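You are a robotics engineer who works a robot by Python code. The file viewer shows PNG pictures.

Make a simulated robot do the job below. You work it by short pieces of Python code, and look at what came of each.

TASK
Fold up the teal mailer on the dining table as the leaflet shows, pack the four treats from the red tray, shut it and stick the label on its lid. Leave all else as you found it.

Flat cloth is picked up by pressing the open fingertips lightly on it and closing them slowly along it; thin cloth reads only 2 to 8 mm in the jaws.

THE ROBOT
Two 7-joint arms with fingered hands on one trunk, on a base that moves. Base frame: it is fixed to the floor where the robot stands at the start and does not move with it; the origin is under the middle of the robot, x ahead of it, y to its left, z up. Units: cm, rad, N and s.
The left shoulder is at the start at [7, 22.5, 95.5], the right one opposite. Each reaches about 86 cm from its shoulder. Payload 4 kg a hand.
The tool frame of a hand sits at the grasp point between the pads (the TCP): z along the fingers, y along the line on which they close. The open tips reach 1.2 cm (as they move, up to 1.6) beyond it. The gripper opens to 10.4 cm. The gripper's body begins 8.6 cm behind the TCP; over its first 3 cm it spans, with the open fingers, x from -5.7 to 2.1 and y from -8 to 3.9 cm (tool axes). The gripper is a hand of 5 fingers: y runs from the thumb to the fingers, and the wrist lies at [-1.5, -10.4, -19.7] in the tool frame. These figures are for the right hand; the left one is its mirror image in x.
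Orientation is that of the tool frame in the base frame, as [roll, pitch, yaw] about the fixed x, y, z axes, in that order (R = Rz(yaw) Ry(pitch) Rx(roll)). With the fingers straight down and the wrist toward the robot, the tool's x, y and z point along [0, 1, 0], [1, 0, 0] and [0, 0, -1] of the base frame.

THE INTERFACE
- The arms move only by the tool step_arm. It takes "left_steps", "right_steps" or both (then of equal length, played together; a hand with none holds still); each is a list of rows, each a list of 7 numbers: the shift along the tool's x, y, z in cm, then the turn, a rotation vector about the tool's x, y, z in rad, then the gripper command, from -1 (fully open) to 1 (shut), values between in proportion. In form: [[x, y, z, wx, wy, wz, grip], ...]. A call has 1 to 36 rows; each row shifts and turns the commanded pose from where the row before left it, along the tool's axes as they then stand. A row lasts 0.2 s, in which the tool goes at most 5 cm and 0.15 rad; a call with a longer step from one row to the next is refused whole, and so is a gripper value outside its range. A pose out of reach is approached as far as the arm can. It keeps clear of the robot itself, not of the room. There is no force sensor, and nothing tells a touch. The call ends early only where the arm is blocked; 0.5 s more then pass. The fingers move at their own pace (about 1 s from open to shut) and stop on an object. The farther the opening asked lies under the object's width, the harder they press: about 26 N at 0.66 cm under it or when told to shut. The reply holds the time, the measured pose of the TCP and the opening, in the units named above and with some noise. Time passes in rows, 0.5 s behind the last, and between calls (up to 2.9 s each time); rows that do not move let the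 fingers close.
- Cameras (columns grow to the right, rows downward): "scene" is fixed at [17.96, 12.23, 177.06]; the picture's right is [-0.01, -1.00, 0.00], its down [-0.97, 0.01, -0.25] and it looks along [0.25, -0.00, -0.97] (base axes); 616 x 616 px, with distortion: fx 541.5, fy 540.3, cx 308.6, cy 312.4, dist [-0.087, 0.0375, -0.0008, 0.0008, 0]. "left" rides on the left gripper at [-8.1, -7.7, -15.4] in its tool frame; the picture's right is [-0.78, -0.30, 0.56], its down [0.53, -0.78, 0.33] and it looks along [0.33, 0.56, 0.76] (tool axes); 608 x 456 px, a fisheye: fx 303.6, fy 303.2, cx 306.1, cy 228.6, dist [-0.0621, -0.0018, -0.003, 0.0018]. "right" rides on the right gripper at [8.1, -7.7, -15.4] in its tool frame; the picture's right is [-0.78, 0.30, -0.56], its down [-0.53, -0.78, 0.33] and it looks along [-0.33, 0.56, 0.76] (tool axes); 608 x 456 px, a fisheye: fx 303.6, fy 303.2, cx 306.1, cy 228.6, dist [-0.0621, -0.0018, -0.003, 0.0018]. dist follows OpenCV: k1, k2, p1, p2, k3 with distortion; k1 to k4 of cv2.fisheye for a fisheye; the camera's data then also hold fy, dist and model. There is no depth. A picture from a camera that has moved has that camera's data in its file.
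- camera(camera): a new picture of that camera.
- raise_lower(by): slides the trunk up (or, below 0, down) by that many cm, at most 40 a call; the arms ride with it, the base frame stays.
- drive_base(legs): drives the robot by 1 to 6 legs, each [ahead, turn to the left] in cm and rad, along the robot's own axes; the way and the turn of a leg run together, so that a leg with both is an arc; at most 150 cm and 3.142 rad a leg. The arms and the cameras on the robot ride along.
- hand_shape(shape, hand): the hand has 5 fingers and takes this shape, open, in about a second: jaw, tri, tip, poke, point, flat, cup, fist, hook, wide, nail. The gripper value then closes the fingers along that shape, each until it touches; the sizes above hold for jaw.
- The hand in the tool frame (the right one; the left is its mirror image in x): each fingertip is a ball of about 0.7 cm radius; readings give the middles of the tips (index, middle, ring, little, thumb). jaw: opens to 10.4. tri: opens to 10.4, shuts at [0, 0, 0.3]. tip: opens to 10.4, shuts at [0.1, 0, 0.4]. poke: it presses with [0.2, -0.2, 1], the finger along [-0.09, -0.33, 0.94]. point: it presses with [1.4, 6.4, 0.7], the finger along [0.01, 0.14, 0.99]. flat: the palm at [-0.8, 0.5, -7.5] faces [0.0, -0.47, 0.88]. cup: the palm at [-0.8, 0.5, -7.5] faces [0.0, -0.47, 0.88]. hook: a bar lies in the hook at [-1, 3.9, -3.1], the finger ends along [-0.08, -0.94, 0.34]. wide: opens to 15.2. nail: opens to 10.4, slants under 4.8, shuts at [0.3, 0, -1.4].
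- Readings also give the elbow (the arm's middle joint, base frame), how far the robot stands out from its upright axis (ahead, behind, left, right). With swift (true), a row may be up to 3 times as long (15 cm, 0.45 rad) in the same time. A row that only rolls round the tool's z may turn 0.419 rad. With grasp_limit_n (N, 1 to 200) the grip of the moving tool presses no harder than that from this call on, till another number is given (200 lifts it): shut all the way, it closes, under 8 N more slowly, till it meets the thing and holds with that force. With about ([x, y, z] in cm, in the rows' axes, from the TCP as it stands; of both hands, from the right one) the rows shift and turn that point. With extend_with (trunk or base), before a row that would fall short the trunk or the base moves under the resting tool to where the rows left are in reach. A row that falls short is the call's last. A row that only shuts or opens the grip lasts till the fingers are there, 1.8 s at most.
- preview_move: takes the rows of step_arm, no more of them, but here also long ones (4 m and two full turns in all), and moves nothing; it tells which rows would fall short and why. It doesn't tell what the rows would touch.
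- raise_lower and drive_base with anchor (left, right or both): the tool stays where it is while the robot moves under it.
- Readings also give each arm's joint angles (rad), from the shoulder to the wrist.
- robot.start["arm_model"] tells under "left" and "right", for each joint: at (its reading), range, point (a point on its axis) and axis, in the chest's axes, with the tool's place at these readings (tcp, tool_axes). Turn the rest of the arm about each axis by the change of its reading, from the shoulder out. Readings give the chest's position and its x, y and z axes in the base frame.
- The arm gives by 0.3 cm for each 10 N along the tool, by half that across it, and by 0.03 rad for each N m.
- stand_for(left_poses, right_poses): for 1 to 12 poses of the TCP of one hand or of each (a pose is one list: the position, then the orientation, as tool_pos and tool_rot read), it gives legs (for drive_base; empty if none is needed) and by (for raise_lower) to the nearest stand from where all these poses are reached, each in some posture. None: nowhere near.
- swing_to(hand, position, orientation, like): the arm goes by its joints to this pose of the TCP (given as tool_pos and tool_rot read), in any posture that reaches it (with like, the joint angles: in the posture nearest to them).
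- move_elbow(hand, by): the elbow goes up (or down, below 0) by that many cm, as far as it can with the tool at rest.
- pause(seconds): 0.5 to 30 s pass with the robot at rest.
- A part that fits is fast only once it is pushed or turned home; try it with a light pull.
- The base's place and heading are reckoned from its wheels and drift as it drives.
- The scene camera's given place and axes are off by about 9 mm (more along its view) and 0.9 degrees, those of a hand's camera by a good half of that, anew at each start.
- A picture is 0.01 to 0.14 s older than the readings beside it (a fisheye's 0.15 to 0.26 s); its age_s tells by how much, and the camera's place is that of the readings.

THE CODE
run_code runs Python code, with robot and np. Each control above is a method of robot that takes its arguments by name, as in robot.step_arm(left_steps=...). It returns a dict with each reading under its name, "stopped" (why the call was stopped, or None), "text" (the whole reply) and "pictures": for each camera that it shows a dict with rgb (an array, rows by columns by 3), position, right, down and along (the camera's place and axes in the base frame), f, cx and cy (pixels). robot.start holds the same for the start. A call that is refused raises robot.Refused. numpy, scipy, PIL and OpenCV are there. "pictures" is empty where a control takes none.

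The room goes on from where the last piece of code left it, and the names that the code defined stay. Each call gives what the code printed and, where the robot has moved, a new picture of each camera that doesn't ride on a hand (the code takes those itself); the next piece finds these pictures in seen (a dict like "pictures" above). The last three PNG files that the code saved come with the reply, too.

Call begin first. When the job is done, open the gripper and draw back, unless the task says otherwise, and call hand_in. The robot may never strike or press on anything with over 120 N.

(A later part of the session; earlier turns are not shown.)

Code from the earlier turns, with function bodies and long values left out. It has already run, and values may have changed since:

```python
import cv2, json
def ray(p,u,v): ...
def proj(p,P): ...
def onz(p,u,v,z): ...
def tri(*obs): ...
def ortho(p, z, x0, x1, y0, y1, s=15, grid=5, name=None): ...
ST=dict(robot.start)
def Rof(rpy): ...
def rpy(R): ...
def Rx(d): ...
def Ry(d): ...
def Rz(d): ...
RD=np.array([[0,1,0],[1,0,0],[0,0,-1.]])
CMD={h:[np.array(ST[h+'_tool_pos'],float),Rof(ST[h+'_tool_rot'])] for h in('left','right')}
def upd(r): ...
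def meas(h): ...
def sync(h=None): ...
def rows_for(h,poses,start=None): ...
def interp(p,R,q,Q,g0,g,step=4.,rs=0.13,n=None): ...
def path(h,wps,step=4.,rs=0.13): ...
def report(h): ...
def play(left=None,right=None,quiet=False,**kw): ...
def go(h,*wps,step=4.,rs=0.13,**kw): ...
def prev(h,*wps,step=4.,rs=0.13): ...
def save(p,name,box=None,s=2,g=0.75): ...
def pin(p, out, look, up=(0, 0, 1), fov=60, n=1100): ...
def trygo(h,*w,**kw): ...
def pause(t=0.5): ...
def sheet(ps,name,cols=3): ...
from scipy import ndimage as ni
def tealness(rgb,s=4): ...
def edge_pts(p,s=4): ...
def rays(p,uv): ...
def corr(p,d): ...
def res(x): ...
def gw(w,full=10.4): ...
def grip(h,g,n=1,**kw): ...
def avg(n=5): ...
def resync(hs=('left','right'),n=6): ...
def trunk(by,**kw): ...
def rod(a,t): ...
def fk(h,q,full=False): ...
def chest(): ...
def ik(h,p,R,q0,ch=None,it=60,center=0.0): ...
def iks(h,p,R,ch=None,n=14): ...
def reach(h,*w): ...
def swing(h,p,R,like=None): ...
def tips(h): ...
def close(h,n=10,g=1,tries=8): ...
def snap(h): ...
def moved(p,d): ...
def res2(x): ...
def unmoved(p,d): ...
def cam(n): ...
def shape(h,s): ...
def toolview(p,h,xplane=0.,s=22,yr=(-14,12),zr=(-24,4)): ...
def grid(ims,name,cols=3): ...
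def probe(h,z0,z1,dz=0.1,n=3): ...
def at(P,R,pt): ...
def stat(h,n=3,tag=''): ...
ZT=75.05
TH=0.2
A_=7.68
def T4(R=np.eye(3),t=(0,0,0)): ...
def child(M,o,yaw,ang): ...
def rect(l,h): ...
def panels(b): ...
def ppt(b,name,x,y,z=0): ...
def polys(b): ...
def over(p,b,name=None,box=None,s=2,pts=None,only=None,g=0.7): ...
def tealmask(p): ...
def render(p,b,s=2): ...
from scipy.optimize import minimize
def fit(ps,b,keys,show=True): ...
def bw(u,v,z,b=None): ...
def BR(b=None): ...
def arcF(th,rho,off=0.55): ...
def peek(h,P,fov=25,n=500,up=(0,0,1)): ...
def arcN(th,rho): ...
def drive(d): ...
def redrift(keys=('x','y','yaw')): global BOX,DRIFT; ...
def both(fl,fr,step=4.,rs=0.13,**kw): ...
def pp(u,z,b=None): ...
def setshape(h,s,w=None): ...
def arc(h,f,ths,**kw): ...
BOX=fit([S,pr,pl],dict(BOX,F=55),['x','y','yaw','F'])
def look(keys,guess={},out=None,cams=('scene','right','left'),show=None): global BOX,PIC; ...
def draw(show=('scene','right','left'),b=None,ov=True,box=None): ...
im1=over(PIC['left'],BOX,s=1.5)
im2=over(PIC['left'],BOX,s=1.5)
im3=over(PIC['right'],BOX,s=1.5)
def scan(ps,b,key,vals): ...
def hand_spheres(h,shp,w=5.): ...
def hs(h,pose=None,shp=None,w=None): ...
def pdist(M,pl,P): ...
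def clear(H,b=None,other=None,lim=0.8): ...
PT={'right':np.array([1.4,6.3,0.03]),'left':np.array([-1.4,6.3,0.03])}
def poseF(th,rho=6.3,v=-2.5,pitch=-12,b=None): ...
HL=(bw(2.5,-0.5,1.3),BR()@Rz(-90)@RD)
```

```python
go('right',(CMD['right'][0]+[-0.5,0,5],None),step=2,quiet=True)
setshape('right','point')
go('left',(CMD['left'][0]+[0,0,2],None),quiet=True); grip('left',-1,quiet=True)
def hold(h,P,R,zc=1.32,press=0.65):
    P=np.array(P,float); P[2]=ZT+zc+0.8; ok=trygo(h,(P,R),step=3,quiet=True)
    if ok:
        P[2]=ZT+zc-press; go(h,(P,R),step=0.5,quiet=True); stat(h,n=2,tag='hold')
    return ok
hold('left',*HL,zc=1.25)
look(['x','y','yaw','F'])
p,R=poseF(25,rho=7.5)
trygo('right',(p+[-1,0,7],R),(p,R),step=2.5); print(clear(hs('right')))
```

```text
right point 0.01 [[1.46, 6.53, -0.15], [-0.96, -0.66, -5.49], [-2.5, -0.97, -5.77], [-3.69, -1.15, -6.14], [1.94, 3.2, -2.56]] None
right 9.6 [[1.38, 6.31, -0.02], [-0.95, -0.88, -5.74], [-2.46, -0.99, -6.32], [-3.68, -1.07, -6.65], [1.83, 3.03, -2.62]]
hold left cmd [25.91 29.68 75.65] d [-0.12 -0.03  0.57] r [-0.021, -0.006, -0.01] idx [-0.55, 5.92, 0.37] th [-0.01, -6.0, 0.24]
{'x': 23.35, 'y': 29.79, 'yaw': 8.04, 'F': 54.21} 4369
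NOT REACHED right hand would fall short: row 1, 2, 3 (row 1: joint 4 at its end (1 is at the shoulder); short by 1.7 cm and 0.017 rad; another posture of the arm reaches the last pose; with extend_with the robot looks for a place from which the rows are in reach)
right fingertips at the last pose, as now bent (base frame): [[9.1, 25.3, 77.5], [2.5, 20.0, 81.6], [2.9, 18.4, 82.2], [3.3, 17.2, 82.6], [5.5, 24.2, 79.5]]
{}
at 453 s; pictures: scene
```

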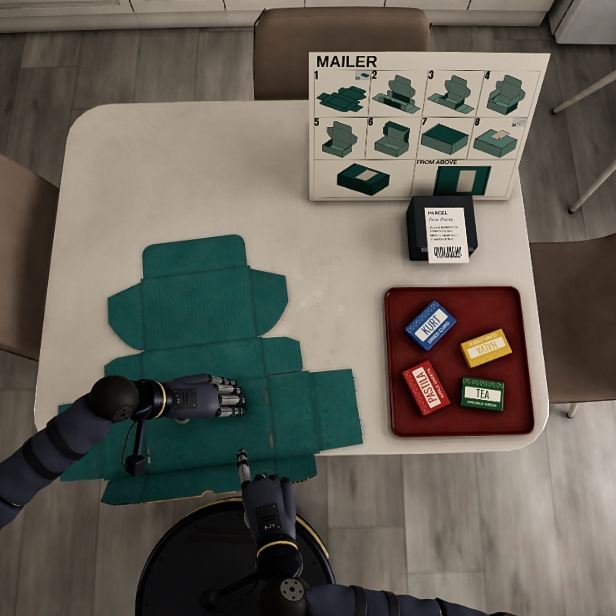

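```python
def poseF(th,rho=6.3,v=-2.5,pitch=-12,b=None,yaw=-3):
    t=np.radians(th); P=bw(-A_-rho*np.cos(t)-0.8*np.sin(t),v,0.1+rho*np.sin(t)-0.8*np.cos(t),b)
    R=BR(b)@Rz(yaw)@Ry(pitch)@RD; return at(P,R,PT['right']),R
def check(h,wps,b=None,other=True,lim=0.6,shp=None,w=None,step=1.5):
    o=hs('left' if h=='right' else 'right') if other else None; out={}
    for ps in path(h,wps,step,0.08):
        for k,v in clear(hs(h,ps,shp,w),b,o,lim).items(): out[k]=min(v,out.get(k,9))
    return out
p,R=poseF(30,rho=7.8)
w=[(p+[0,0,4.5],R),(p,R)]
print(CMD['right'][0],p,check('right',w)); print(reach('right',*w,*[poseF(t) for t in (40,60,90,120)]))
for th in (90,120,135): print(clear(hs('right',poseF(th)),dict(BOX,F=th),hs('left')))
```

```text
[12.64 18.99 83.44] [ 2.99 23.3  77.08] {}
(False, "right hand would fall short: row 1, 2, 3 (row 1: the arm would meet the robot's body; short by 1.6 cm and 0.017 rad; another posture of the arm reaches the last pose; with extend_with the robot looks for a place from which the rows are in reach)")
{'F:index': 0.0}
{'F:index': 0.1}
{'F:index': 0.0}
at 453 s; pictures: scene
```

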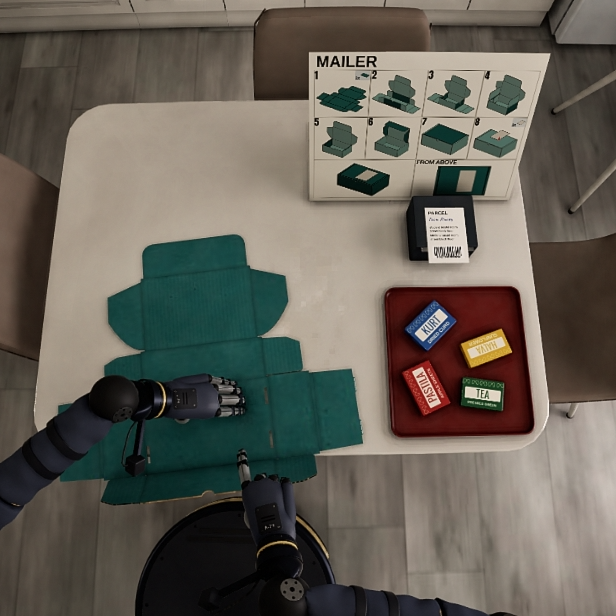

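```python
def drive(d,anchor=None):
    kw=dict(anchor=anchor) if anchor else {}
    r=upd(robot.drive_base(legs=[[d,0]],**kw)); print('drive',r['stopped'],ST['robot x, y, heading']); resync(n=5)
go('left',(CMD['left'][0]+[0,0,2.5],None),quiet=True)
drive(-7,'both')
a,s=redrift(('x','y','yaw'))
hold('left',*HL,zc=1.25)
p,R=poseF(30,rho=7.8); w=[(p+[0,0,5],R),(p,R)]
print(check('right',w)); trygo('right',*w,step=2.5)
```

```text
drive None [-27.36, 28.93, -0.009]
left bias [ 0.11  0.02 -0.25]
right bias [ 0.35 -0.   -0.11]
{'x': 23.38, 'y': 29.7, 'yaw': 8.09} 890
{'x': 23.34, 'y': 29.81, 'yaw': 8.02} 3628
scene-hand -0.03999999999999915 0.10999999999999943 -0.07000000000000028
hold left cmd [25.91 29.68 75.65] d [ 0.12 -0.15  0.59] r [-0.016, -0.005, -0.002] idx [-0.55, 5.92, 0.37] th [-0.01, -6.0, 0.24]
{}
NOT REACHED right hand would fall short: row 3 (row 3: the arm would meet the robot's body; short by 1.4 cm and 0.017 rad; another posture of the arm reaches the last pose; with extend_with the robot looks for a place from which the rows are in reach)
right fingertips at the last pose, as now bent (base frame): [[9.0, 25.2, 78.5], [1.1, 22.3, 82.6], [0.9, 20.6, 83.1], [0.9, 19.4, 83.5], [5.2, 25.3, 80.4]]
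at 461 s; pictures: scene
```

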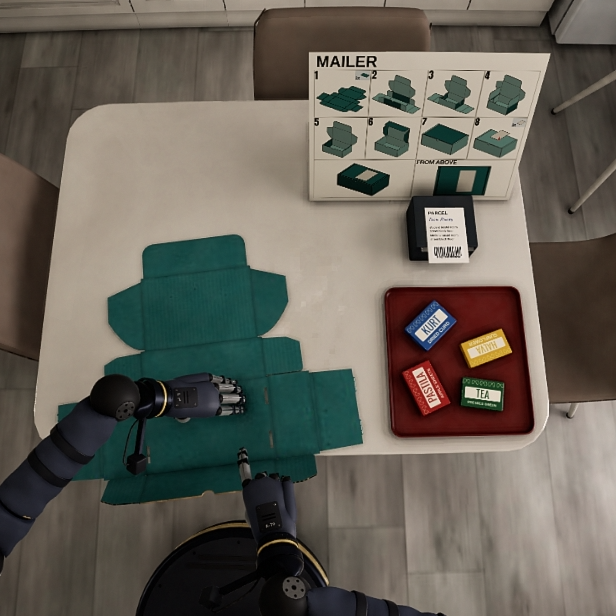

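```python
report('right')
q=ST['right_joint angles']
for ps in path('right',w,2.5): q,e,m,el=ik('right',ps[0],ps[1],q); print(ps[0],q,round(m,2),el)
for yw,pt in ((-3,-12),(8,-12),(15,-12),(15,-20),(25,-12)):
    p,R=poseF(30,rho=7.8,yaw=yw,pitch=pt); w=[(p+[0,0,4.5],R),(p,R)]
    print(yw,pt,check('right',w),reach('right',*w,*[poseF(t,yaw=yw,pitch=pt) for t in (40,60,90,120)]))
```

```text
right pos [12.92 19.11 83.4 ] err [-0.07  0.13  0.07] rerr [-0.002, -0.001, -0.002] w 9.6 q [ 0.37  0.78 -1.12  2.34 -0.1  -1.26  1.09] elb [-11.13 -15.23  96.84]
[10.99 19.85 83.08] [ 0.33  0.74 -1.15  2.37 -0.18 -1.34  1.11] 0.14 [-11.87 -14.37  95.79]
[ 8.99 20.71 82.83] [ 0.28  0.7  -1.19  2.39 -0.27 -1.42  1.13] 0.12 [-12.72 -13.18  94.52]
[ 6.99 21.58 82.58] [ 0.24  0.65 -1.23  2.41 -0.35 -1.49  1.15] 0.11 [-13.67 -11.87  93.27]
[ 4.99 22.44 82.33] [ 0.19  0.6  -1.27  2.41 -0.44 -1.56  1.16] 0.1 [-14.74 -10.48  92.11]
[ 2.99 23.3  82.08] [ 0.15  0.55 -1.31  2.41 -0.53 -1.62  1.18] 0.1 [-15.9   -9.04  91.05]
[ 2.99 23.3  79.58] [ 0.13  0.57 -1.33  2.35 -0.55 -1.55  1.23] 0.17 [-16.47  -9.56  91.25]
[ 2.99 23.3  77.08] [ 0.12  0.58 -1.34  2.27 -0.58 -1.48  1.28] 0.24 [-16.92  -9.83  91.35]
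-3 -12 {} (False, "right hand would fall short: row 3 (row 3: the arm would meet the robot's body; short by 0.9 cm and 0.017 rad; another posture of the arm reaches the last pose; with extend_with the robot looks for a place from which the rows are in reach)")
8 -12 {} (True, 'every row is in reach')
15 -12 {} (True, 'every row is in reach')
15 -20 {} (True, 'every row is in reach')
25 -12 {} (True, 'every row is in reach')
at 461 s; pictures: scene
```

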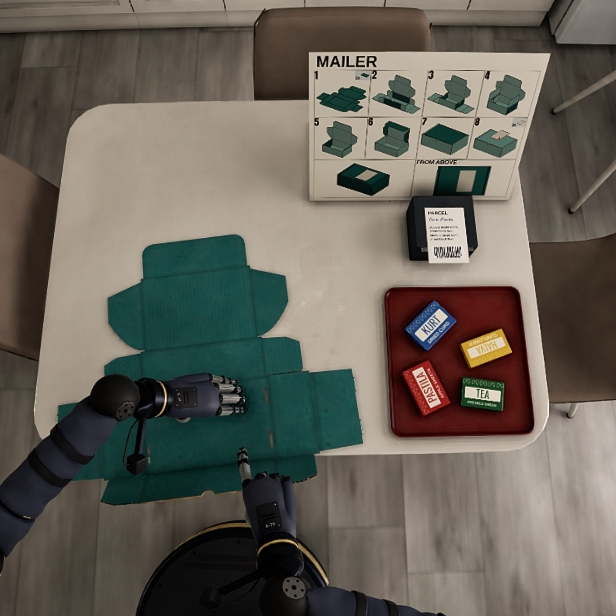

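```python
BOX=a if False else BOX
fF=lambda t: poseF(t,yaw=15,b=Bf)
Bf=dict(BOX)
p,R=poseF(30,rho=7.8,yaw=15); go('right',(p+[0,0,4.5],R),(p,R),step=2.5,quiet=True)
arc('right',fF,np.arange(38,121,4)); stat('right',n=2)
PIC={n:cam(n) for n in('scene','right','left')}; B1=fit([PIC['scene']],dict(BOX,F=118),['x','y','yaw']); im1=over(PIC['left'],B1,s=1.5); im2=over(PIC['right'],B1,s=1.5)
arc('right',fF,np.arange(115,59,-6)); pause(1)
PIC={n:cam(n) for n in('scene','right','left')}; print(scan(list(PIC.values()),B1,'F',range(60,111,5)))
BOX=dict(B1,F=85); grid([im1,im2,over(PIC['left'],BOX,s=1.5),over(PIC['right'],BOX,s=1.5)],'a.png',2)
```

```text
right pos [13.08 22.95 79.94] err [-0.12  0.1   0.13] rerr [0.002, -0.004, 0.009] w 0.02 q [ 0.41  0.71 -1.2   2.21 -0.06 -1.13  1.  ] elb [ -9.31 -13.61  95.64]
 right cmd [13.2  22.85 79.81] d [-0.1   0.07  0.24] r [0.001, -0.005, 0.007] idx [1.27, 6.27, -0.06] th [1.83, 3.03, -2.62]
{'x': 23.71, 'y': 29.95, 'yaw': 6.74} 3524
right pos [ 7.3  22.02 79.08] err [0.05 0.01 0.09] rerr [-0.001, -0.002, 0.003] w 9.61 q [ 0.27  0.76 -1.24  2.32 -0.23 -1.16  1.05] elb [-13.65 -14.82  95.45]
{60: 6798, 65: 6380, 70: 5833, 75: 5103, 80: 4472, 85: 6720, 90: 9558, 95: 11618, 100: 11676, 105: 11679, 110: 11678}
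at 472 s; pictures: scene, a.png
```

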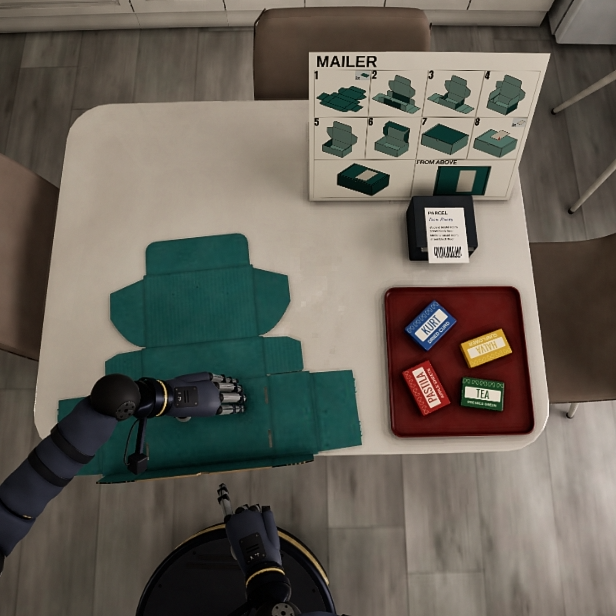

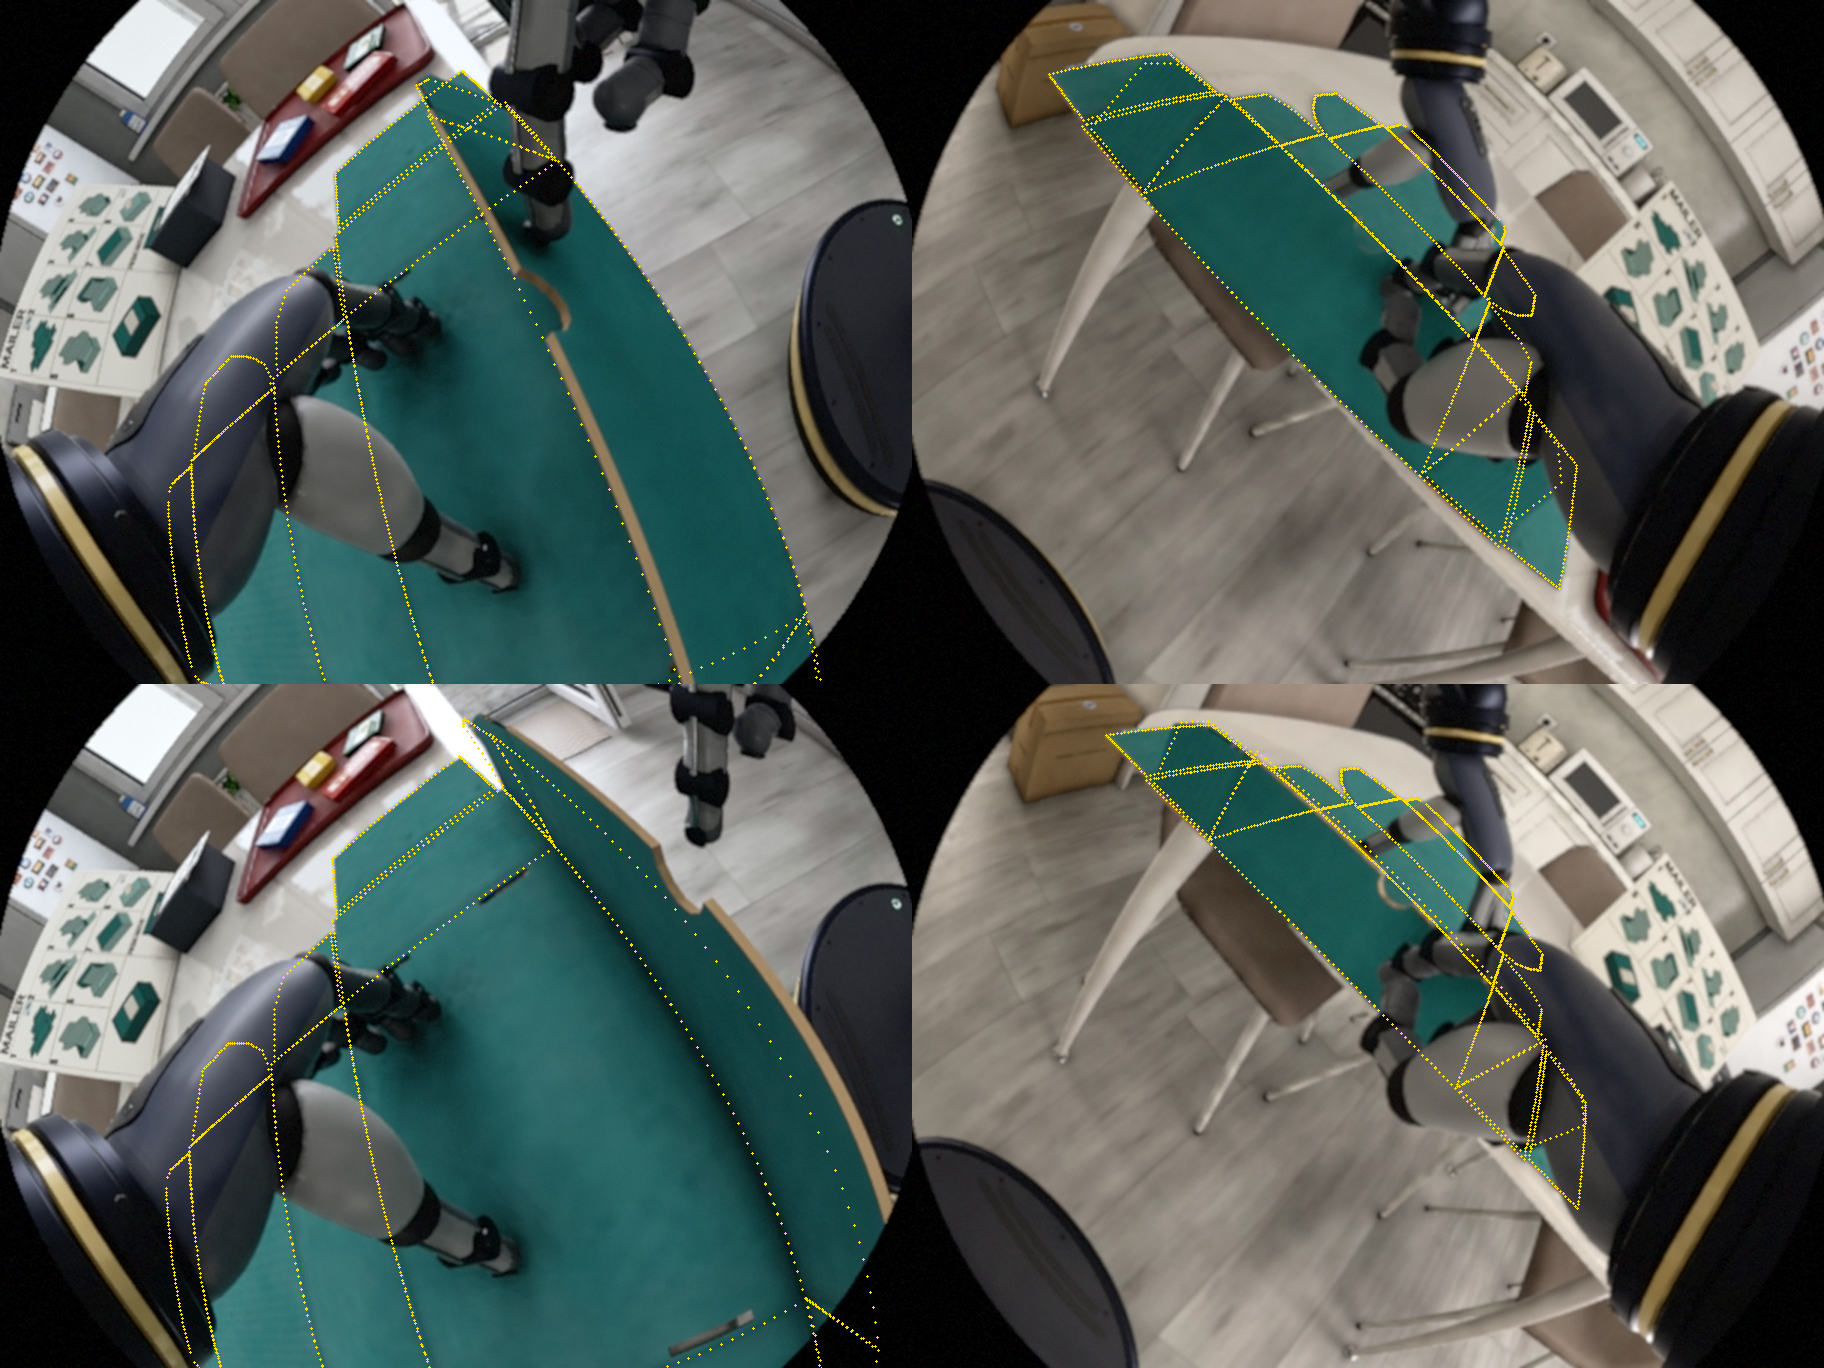

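```python
Bf=dict(BOX)
arc('right',fF,np.r_[np.arange(65,130,5),130,131]); stat('right',n=2)
p1=cam('left'); im1=over(p1,dict(BOX,F=128),s=1.5)
arc('right',fF,np.arange(125,69,-6)); pause(1)
PIC={n:cam(n) for n in('scene','right','left')}; B1=fit([PIC['scene']],dict(BOX,F=90),['x','y','yaw']); print(scan(list(PIC.values()),B1,'F',range(80,101,2)))
BOX=dict(B1,F=90); grid([im1,over(PIC['left'],BOX,s=1.5),over(PIC['right'],BOX,s=1.5)],'a.png',2)
```

```text
right pos [14.52 23.47 79.31] err [-0.15  0.08  0.16] rerr [0.0, -0.006, 0.002] w 0.0 q [ 0.43  0.67 -1.2   2.15 -0.07 -1.13  1.01] elb [ -8.88 -12.38  95.01]
 right cmd [14.67 23.39 79.15] d [-0.11  0.11  0.18] r [0.001, -0.007, 0.002] idx [1.38, 6.37, 0.01] th [1.83, 3.03, -2.62]
right pos [ 8.48 22.65 79.75] err [ 0.1  -0.    0.18] rerr [-0.001, -0.004, -0.003] w 9.59 q [ 0.29  0.73 -1.23  2.31 -0.21 -1.2   1.05] elb [-12.65 -14.08  94.98]
{'x': 23.8, 'y': 30.01, 'yaw': 6.45} 3556
{80: 6960, 82: 6597, 84: 6218, 86: 5812, 88: 5353, 90: 4870, 92: 4328, 94: 4319, 96: 4687, 98: 4718, 100: 4724}
at 480 s; pictures: scene, a.png
```

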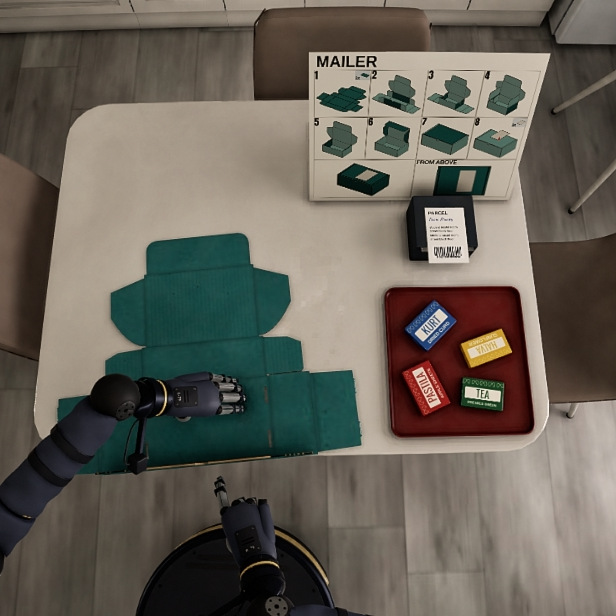

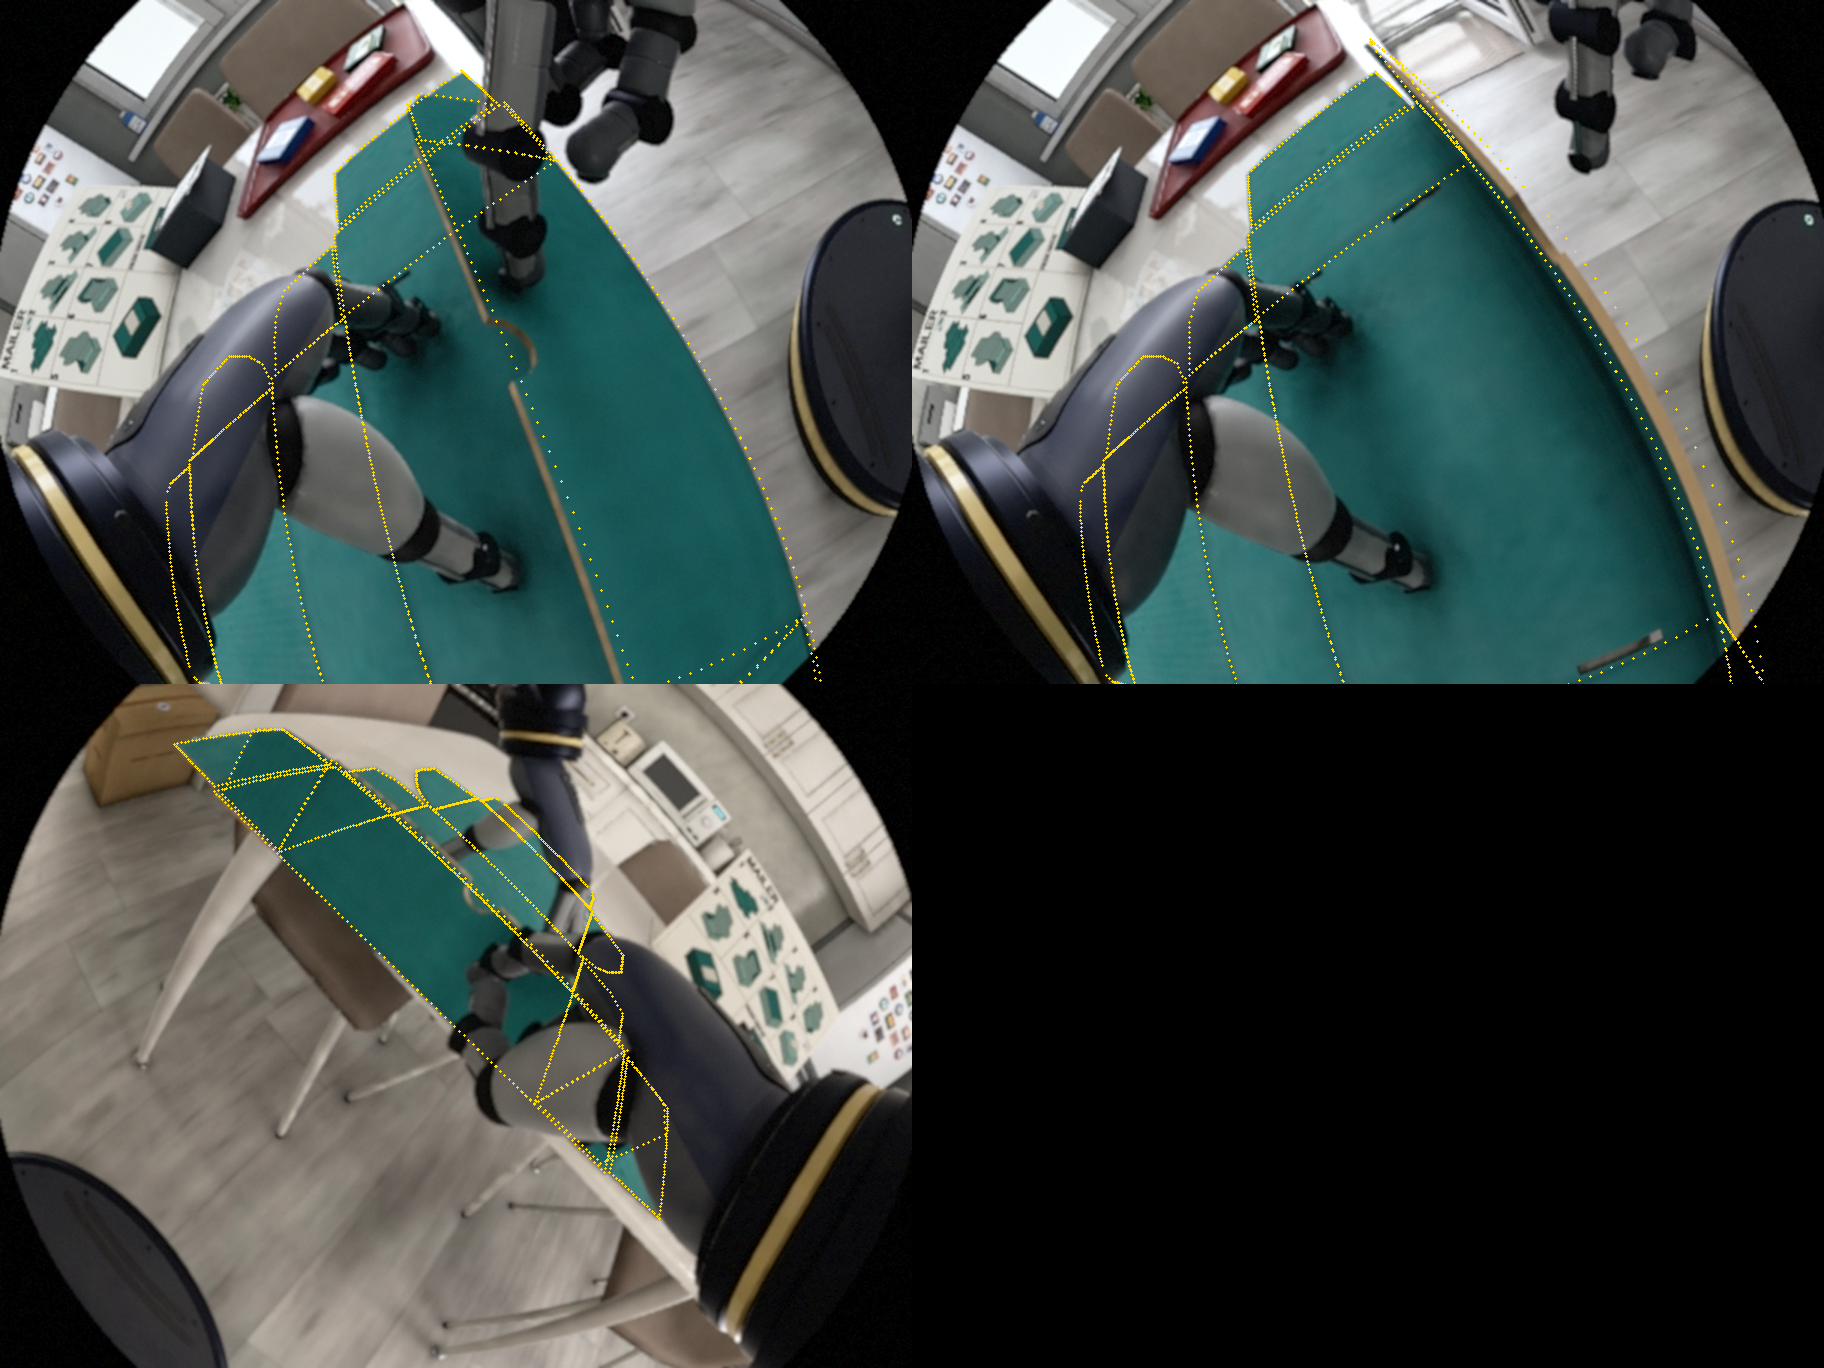

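```python
BOX['F']=93
go('left',(CMD['left'][0]+[0,0,3],None),step=1.5,quiet=True); go('left',(CMD['left'][0]+[2,20,8],Rz(-60)@RD),quiet=True)
go('right',(CMD['right'][0]+[0,0,5],None),([16,20,88],Rz(15)@RD),quiet=True)
setshape('right','jaw',4.5); setshape('left','flat')
drive(6,'both')
look(['x','y','yaw','F'])
Rg=BR()@RD; Pg=bw(-A_+0.25,-1.5,5.2)
w=[(Pg+[0,0,5],Rg),(Pg,Rg)]; print(check('right',w)); trygo('right',*w,step=2)
PIC['right']=cam('right'); draw(('right',))
```

```text
right jaw 9.74 [[0.7, 5.81, 0.24], [-1.11, 5.52, 0.51], [-2.7, 5.01, 0.19], [-4.31, 5.05, -1.45], [0.1, -5.61, 0.33]] None
right 4.52 [[0.49, 2.85, 0.38], [-1.03, 2.92, 0.42], [-2.78, 3.01, -0.04], [-4.35, 3.16, -1.19], [0.02, -2.99, 0.31]]
left flat 0.0 [[-1.15, 9.4, -2.21], [1.06, 10.44, -1.79], [3.1, 9.15, -1.7], [5.31, 7.22, -3.13], [-4.72, 5.19, -4.62]] None
left 9.61 [[-1.22, 9.59, -2.5], [0.99, 10.57, -1.93], [3.21, 9.73, -2.38], [5.4, 7.33, -3.12], [-4.11, 5.67, -4.71]]
drive None [-21.44, 28.93, -0.008]
left bias [-0.2  -0.1   0.29]
right bias [-0.01  0.04  0.03]
{'x': 23.74, 'y': 30.09, 'yaw': 6.46, 'F': 92.8} 5135
{}
right pos [16.51 27.65 80.23] err [-0.02 -0.11 -0.02] rerr [-0.002, 0.003, 0.003] w 4.52 q [ 0.47  0.39 -1.23  2.14 -0.01 -1.65  1.15] elb [-0.25 -4.36 92.38]
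at 499 s; pictures: scene, a.png
```

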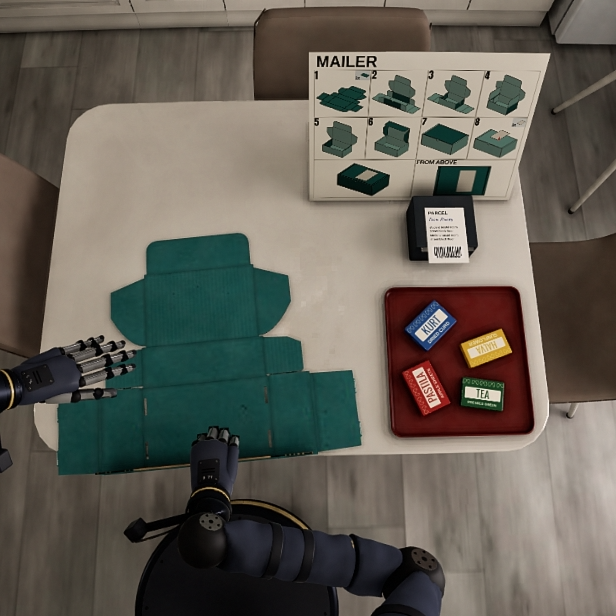

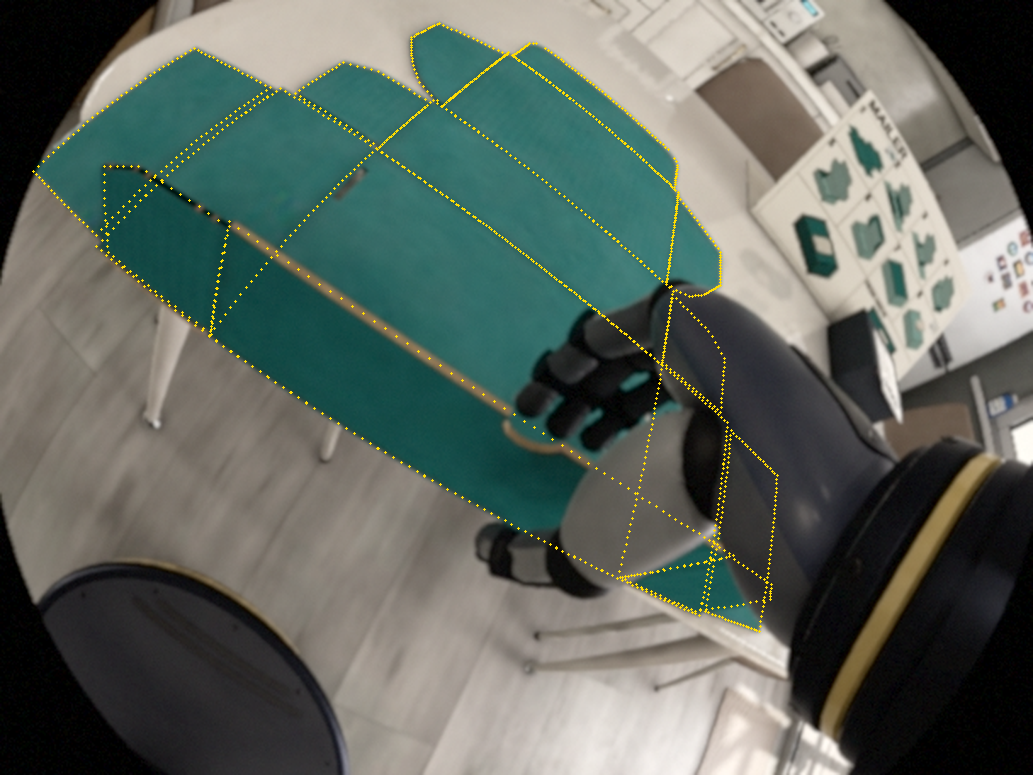

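```python
close('right',15); print(ST['right_fingertips'])
def boxT(b): return T4(Rz(b['yaw']),(b['x'],b['y'],ZT))
def rel(h,b=None): return np.linalg.inv(boxT(b or BOX))@T4(CMD[h][1],CMD[h][0])
def po(M): return M[:3,3].copy(),M[:3,:3].copy()
G=rel('right'); Bt=dict(BOX,x=21.2,y=29.8,yaw=1.0)
trygo('right',po(boxT(Bt)@G),step=0.5,rs=0.015)
look(['x','y','yaw','F'],Bt,show=('scene','right'))
```

```text
right closing [0.07, 0.04]
[[0.61, 0.5, 0.24], [-1.15, 0.4, 0.39], [-2.81, 0.24, -0.06], [-4.32, 0.2, -1.18], [0.08, -0.85, 0.2]]
right pos [13.62 28.24 80.21] err [-0.18  0.07 -0.04] rerr [0.002, 0.001, 0.003] w 0.01 q [ 0.42  0.35 -1.28  2.18 -0.12 -1.77  1.25] elb [-1.05 -2.93 90.81]
{'x': 21.47, 'y': 28.86, 'yaw': -6.5, 'F': 139.55} 4736
at 503 s; pictures: scene, a.png, b.png
```

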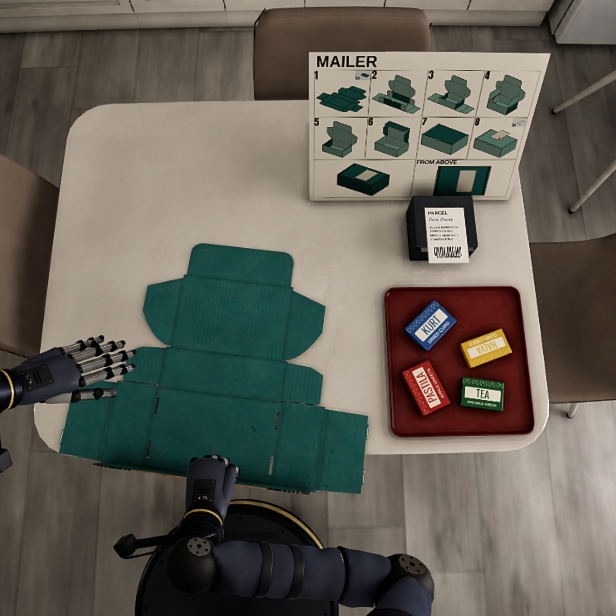

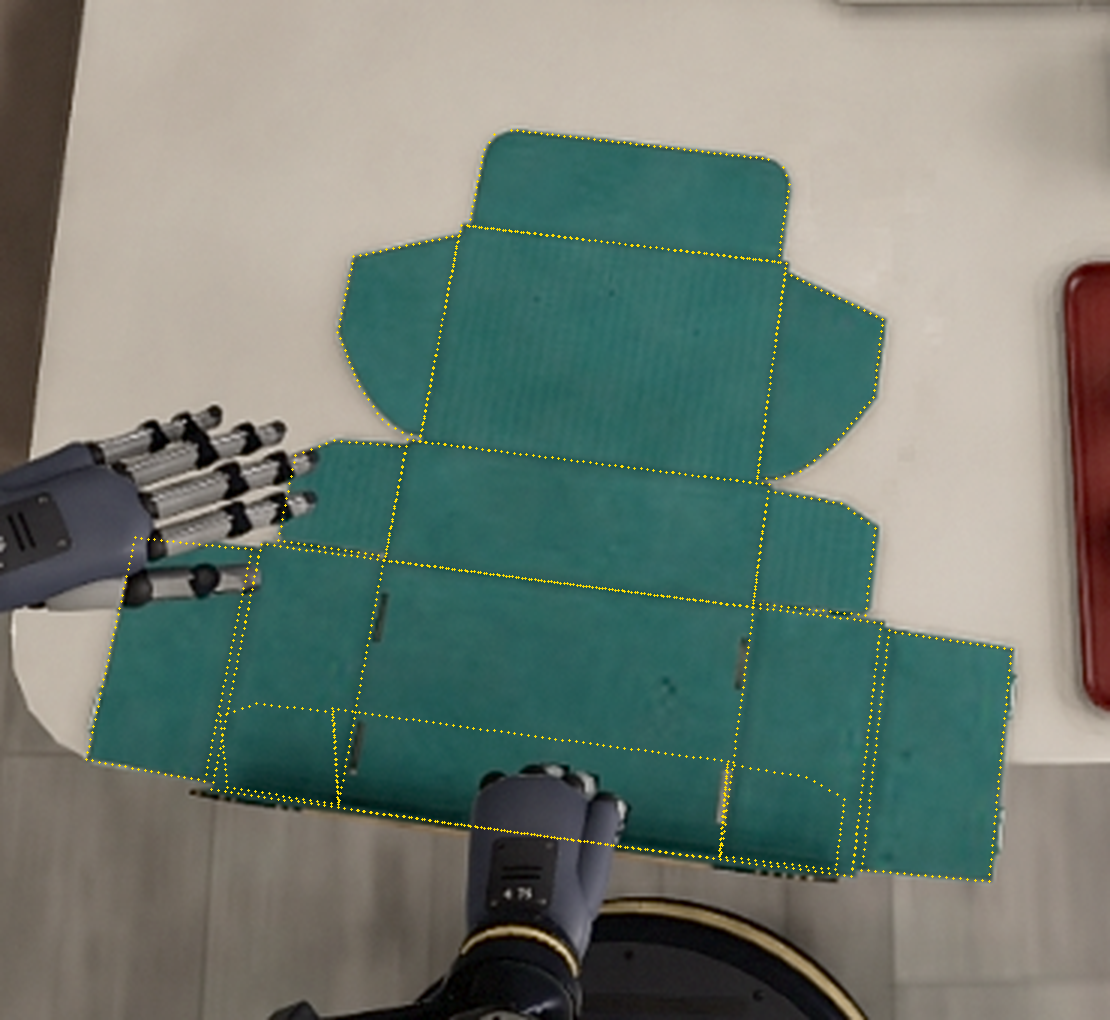

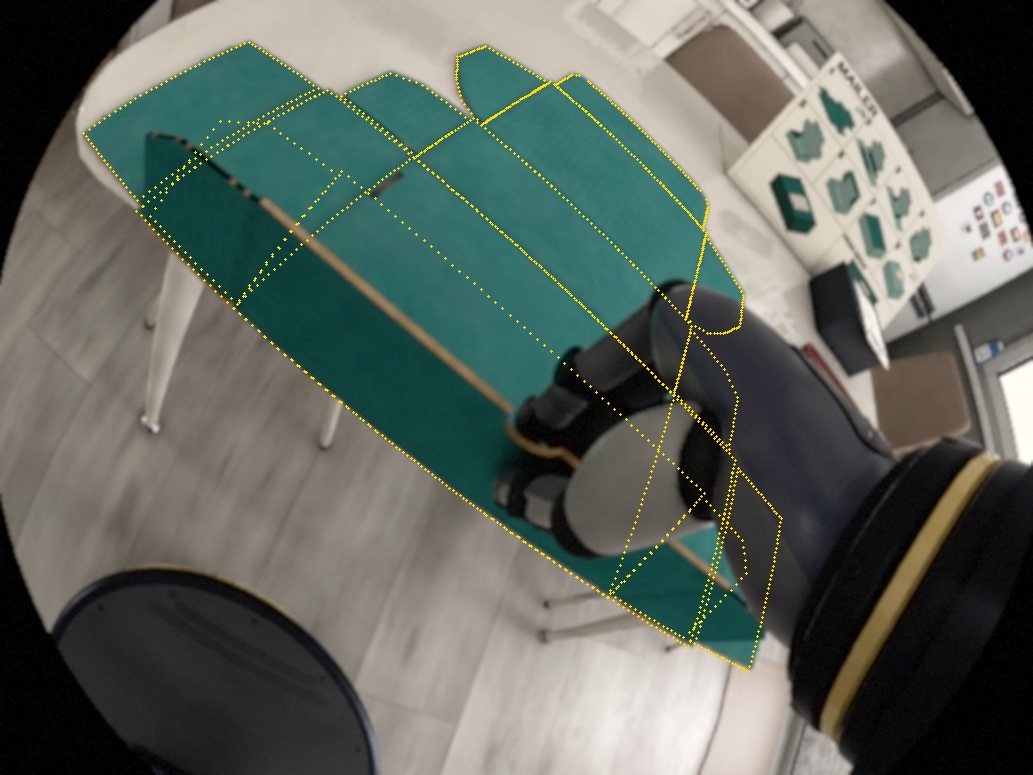

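```python
from scipy.spatial import cKDTree
def brownpts(p):
    f=cv2.GaussianBlur(p['rgb'].astype(np.float32),(0,0),0.5); R_,G_,B2=f[...,0],f[...,1],f[...,2]; te,_=tealmask(p)
    m=(R_>G_*1.02)&(G_>B2*1.13)&(R_>B2*1.3)&(R_>45)&(G_>0.6*R_)&ni.binary_dilation(ni.binary_opening(te),iterations=4)
    v,u=np.nonzero(m); k=max(1,len(u)//500); return np.stack([u,v],1)[::k].astype(float),k
def edgepts(b,dens=6):
    out=[]
    for k,V in polys(b).items():
        if k=='base' or k[0]=='p': continue
        for i in range(len(V)-1):
            if k in('Bk','lid','sL','sR') and i==1: continue
            if k in('F','Bk','lid') and i!=1: continue
            n=max(2,int(np.linalg.norm(V[i+1]-V[i])*dens)); out.append(V[i]+(V[i+1]-V[i])*np.linspace(0,1,n)[:,None])
    return np.concatenate(out)
def mkcost(ps):
    Ms=[tealmask(p) for p in ps]; Bs=[brownpts(p) for p in ps]
    def cost(c):
        t=0; E=edgepts(c)
        for p,(te,bg),(bp,k) in zip(ps,Ms,Bs):
            m=render(p,c); t+=(((1-m)*te).sum()+(m*bg).sum())*(1 if p['model']!='fisheye' else 0.25)
            if len(bp): d,_=cKDTree(proj(p,E)).query(bp); t+=k*0.25*(4*d/(d+6)).sum()
        return t
    return cost
def fit(ps,b,keys,show=True,scans={}):
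    cf=mkcost(ps); b=dict(b)
    for k,vals in scans.items():
        cs=[cf(dict(b,**{k:v})) for v in vals]; b[k]=float(vals[int(np.argmin(cs))])
    sc=np.array([0.3 if k in'xyz' else 1. if k=='yaw' else 4. for k in keys]); n=len(keys)
    f=lambda x: cf(dict(b,**{k:b[k]+v for k,v in zip(keys,x*sc)}))
    r=minimize(f,np.zeros(n),method='Nelder-Mead' if n<=5 else 'Powell',options=dict(initial_simplex=np.vstack([np.zeros(n),np.eye(n)]),xatol=0.04,fatol=0.5,maxfev=110*n) if n<=5 else dict(xtol=0.05,ftol=1e-3,maxfev=70*n),**({} if n<=5 else dict(bounds=[(-4,4)]*n)))
    c=dict(b,**{k:round(float(b[k]+v),2) for k,v in zip(keys,r.x*sc)})
    if show: print({k:c[k] for k in keys},round(r.fun))
    return c
def look(keys,guess={},cams=('scene','right','left'),show=None,scans={}):
    global BOX,PIC
    PIC={n:cam(n) for n in cams}; BOX=fit(list(PIC.values()),dict(BOX,**guess),keys,scans=scans)
    if show: draw(show)
BOX=fit(list(PIC.values()),dict(BOX,F=92),['x','y','yaw','F'])
G=rel('right'); trygo('right',po(boxT(Bt)@G),step=0.5,rs=0.015)
look(['x','y','yaw','F'],dict(x=Bt['x'],y=Bt['y'],yaw=1))
```

```text
{'x': 21.48, 'y': 28.83, 'yaw': -6.37, 'F': 90.4} 4888
right pos [13.65 28.22 80.23] err [-0.02  0.06 -0.02] rerr [0.003, -0.002, -0.004] w 0.01 q [ 0.44  0.4  -1.29  2.2  -0.06 -1.68  1.18] elb [-0.7  -4.24 91.62]
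{'x': 21.47, 'y': 28.78, 'yaw': -6.26, 'F': 111.94} 5587
at 505 s; pictures: scene
```

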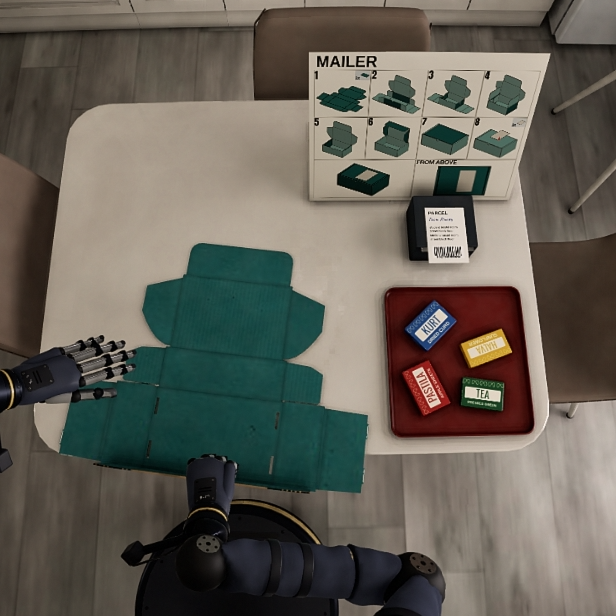

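```python
BOX['F']=91
MT={'left':np.array([1.0,10.57,-1.93]),'right':np.array([-1.1,10.57,-1.93])}
def Lflat(u,v,z,yaw=-75,pitch=-15,b=None):
    R=BR(b)@Rz(yaw)@Ry(pitch)@RD; return at(bw(u,v,z,b),R,MT['left']),R
w=[Lflat(25,24,6),Lflat(25,21.5,1.3)]
print(check('left',w),reach('left',*w,Lflat(25,11,1.3)))
q=ST['left_joint angles']; print(ik('left',*Lflat(25,11,1.3),q))
def LB(th,rho=17.3,v=11.5,roll=0.5,yaw=-75,b=None,off=1.1):
    t=np.radians(th); P=bw(A_+rho*np.cos(t)+off*np.sin(t),v,0.1+rho*np.sin(t)-off*np.cos(t),b)
    R=BR(b)@Ry(-roll*max(th-8,0))@Rz(yaw)@Ry(-15)@RD; return at(P,R,MT['left']),R
HR=(bw(0.5,-5,1.3),BR()@Rz(90)@RD)
for roll in (0.3,0.6,0.9):
    print(roll,reach('left',*w,*[LB(t,roll=roll) for t in (10,30,50,70,90,105)]))
    for th in (10,40,70,105): print('  ',th,clear(hs('left',LB(th,roll=roll)),dict(BOX,Bk=th),hs('right',HR,'jaw',7)))
print(clear(hs('right',HR,'jaw',7),dict(BOX,Bk=105)))
```

```text
{} (False, 'left hand would fall short: row 5, 6, 7, 8 (row 5: the arm is stretched; short by 0.7 cm and 0.017 rad; the last pose is in reach with the trunk moved by -10.0 cm; with extend_with the robot looks for a place from which the rows are in reach)')
(array([ 0.9 ,  0.28, -0.68,  0.43,  1.68, -1.25, -1.75]), np.float64(4.532736049278782), 0.4000000000000002, array([ 11.96,  59.25, 101.08]))
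0.3 (False, 'left hand would fall short: row 5, 6, 7, 8 (row 5: the arm is stretched; short by 0.7 cm and 0.017 rad; another posture of the arm reaches the last pose; with extend_with the robot looks for a place from which the rows are in reach)')
   10 {'lid:mid': 0.5, 'lid:index': 0.2, 'dL:thumb': 0.4, 'dL:little': -0.3, 'dL:mid': -0.7, 'dL:ring': -0.8, 'dL:index': -0.7}
   40 {'lid:mid': 0.6, 'lid:index': 0.1, 'dL:mid': -0.7, 'dL:index': -0.5, 'dL:little': 0.3, 'dL:ring': -0.8}
   70 {'lid:mid': 0.6, 'lid:index': 0.4, 'dL:mid': -0.8, 'dL:index': 0.1, 'dL:ring': -0.8}
   105 {'lid:mid': 0.6, 'lid:index': 0.7, 'dL:mid': -0.8, 'dL:index': 0.5, 'dL:ring': -0.0}
0.6 (False, 'left hand would fall short: row 5, 6, 7, 8 (row 5: the arm is stretched; short by 0.7 cm and 0.017 rad; another posture of the arm reaches the last pose; with extend_with the robot looks for a place from which the rows are in reach)')
   10 {'lid:mid': 0.5, 'lid:index': 0.2, 'dL:thumb': 0.4, 'dL:little': -0.3, 'dL:mid': -0.7, 'dL:ring': -0.8, 'dL:index': -0.7}
   40 {'lid:mid': 0.5, 'lid:index': 0.1, 'dL:mid': -0.7, 'dL:index': -0.7, 'dL:little': -0.0, 'dL:ring': -0.8}
   70 {'lid:mid': 0.6, 'lid:index': 0.2, 'dL:mid': -0.7, 'dL:index': -0.4, 'dL:little': 0.3, 'dL:ring': -0.7}
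   105 {'lid:mid': 0.6, 'lid:index': 0.4, 'dL:mid': -0.8, 'dL:index': 0.0, 'dL:ring': -0.8}
0.9 (False, 'left hand would fall short: row 5, 6, 7, 8 (row 5: the arm is stretched; short by 0.7 cm and 0.017 rad; another posture of the arm reaches the last pose; with extend_with the robot looks for a place from which the rows are in reach)')
   10 {'lid:mid': 0.5, 'lid:index': 0.2, 'dL:thumb': 0.3, 'dL:little': -0.3, 'dL:mid': -0.7, 'dL:ring': -0.8, 'dL:index': -0.7}
   40 {'lid:mid': 0.5, 'lid:index': 0.2, 'dL:thumb': 0.6, 'dL:little': -0.2, 'dL:mid': -0.7, 'dL:ring': -0.8, 'dL:index': -0.7}
   70 {'lid:mid': 0.5, 'lid:index': 0.1, 'dL:mid': -0.7, 'dL:index': -0.7, 'dL:little': -0.2, 'dL:ring': -0.7}
   105 {'lid:mid': 0.5, 'lid:index': 0.1, 'dL:mid': -0.7, 'dL:index': -0.7, 'dL:little': -0.1, 'dL:ring': -0.8, 'table:cam': 0.1}
{'base:mid': 0.0, 'base:index': 0.0, 'base:thumb': 0.1, 'base:ring': 0.5, 'Bk:little': -0.1, 'lid:wrist': -2.1, 'lid:palm': -1.3, 'lid:little': -0.8, 'tuck:wrist': 0.6, 'dR:wrist': -3.4, 'dR:palm': -0.4}
at 505 s; pictures: scene
```

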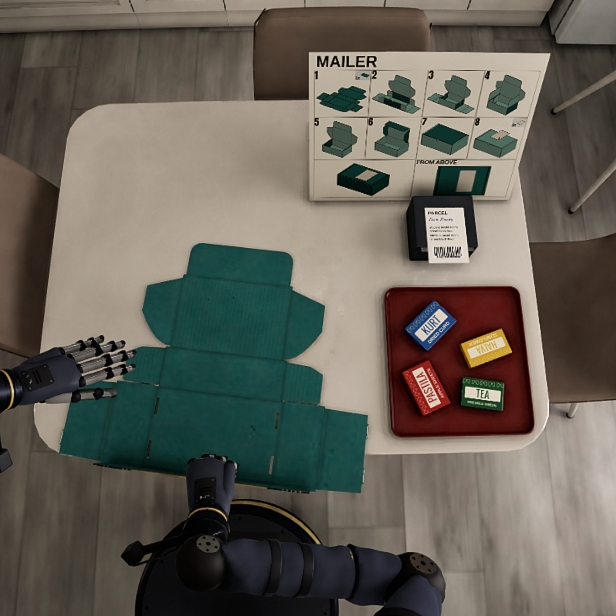

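```python
def about(pose,P,Q): return P+Q@(pose[0]-P),Q@pose[1]
EP_=np.array([17.85,29.,ZT]); G0=(CMD['right'][0].copy(),CMD['right'][1].copy())
def see(a): return about(G0,EP_,Rz(1)@Ry(-a)@Rz(-1))
c,C=chest()
for dz,dx in ((0,0),(-6,0),(-10,0),(-5,3),(0,5)):
    ch=(c+[dx,0,dz],C); o=[]
    for h,ps in (('right',see(0)),('right',see(20)),('left',Lflat(25.5,11,1.3,-75)),('left',Lflat(25.5,11,1.3,-65)),('left',LB(60,yaw=-68)),('left',LB(100,yaw=-68))):
        q,e,m,el=ik(h,*ps,ST[h+'_joint angles'],ch,center=0.3); o.append((round(float(e),1),round(m,2),round(float(q[3]),2)))
    print(dz,dx,o)
```

```text
0 0 [(0.0, 0.31, 2.2), (0.0, 0.35, 2.16), (5.1, 0.4, 0.43), (0.0, 0.28, 0.31), (0.0, 0.96, 1.44), (0.0, 0.67, 1.84)]
-6 0 [(0.0, 0.14, 2.31), (0.0, 0.2, 2.32), (1.6, 0.35, 0.38), (0.0, 0.71, 0.74), (0.0, 0.95, 1.56), (0.0, 0.54, 1.98)]
-10 0 [(0.0, 0.14, 2.37), (0.0, 0.1, 2.41), (0.0, 0.35, 0.38), (0.0, 0.81, 0.89), (0.0, 0.89, 1.62), (0.0, 0.46, 2.05)]
-5 3 [(0.0, 0.16, 2.36), (0.0, 0.19, 2.33), (0.0, 0.5, 0.54), (0.0, 0.83, 0.94), (0.0, 0.85, 1.66), (0.0, 0.47, 2.05)]
0 5 [(0.0, 0.23, 2.29), (0.0, 0.31, 2.2), (0.0, 0.4, 0.44), (0.0, 0.79, 0.88), (0.0, 0.87, 1.64), (0.0, 0.53, 1.98)]
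at 505 s; pictures: none, as the robot has not moved
```

```python
trunk(-6,anchor='both'); G0=(CMD['right'][0].copy(),CMD['right'][1].copy())
w=[Lflat(25.5,24,6,-66),Lflat(25.5,21.5,1.4,-66)]
print(check('left',w)); trygo('left',*w,step=2.5)
look(['x','y','yaw'])
arc('right',see,np.arange(1,11,1.)); stat('right',n=2)
PIC={n:cam(n) for n in('scene','right','left')}; draw(('left','right'),ov=False)
```

```text
left bias [ 0.09 -0.09 -0.21]
right bias [ 0.02 -0.06  0.1 ]
chest [-21.5, 29.15, 113.89]
{}
NOT REACHED left hand would fall short: row 6, 8 (row 6: the arm is stretched; short by 0.3 cm and 0.0 rad; the last pose is in reach with the trunk moved by -5.0 cm; with extend_with the robot looks for a place from which the rows are in reach)
left fingertips at the last pose, as now bent (base frame): [[46.7, 47.8, 76.8], [49.2, 47.4, 76.5], [51.0, 49.1, 76.8], [52.3, 52.1, 76.9], [42.7, 51.1, 78.0]]
{'x': 21.47, 'y': 28.87, 'yaw': -5.58} 4779
right pos [12.8  28.14 79.63] err [-0.03  0.05  0.09] rerr [-0.003, 0.006, 0.001] w 0.01 q [ 0.48  0.37 -1.38  2.35 -0.24 -1.82  1.19] elb [ 0.2  -3.81 86.16]
 right cmd [12.83 28.09 79.54] d [-0.02  0.05  0.08] r [-0.003, 0.006, 0.001] idx [0.6, 0.57, 0.28] th [-0.1, -0.74, 0.2]
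at 513 s; pictures: scene, a.png, b.png
```

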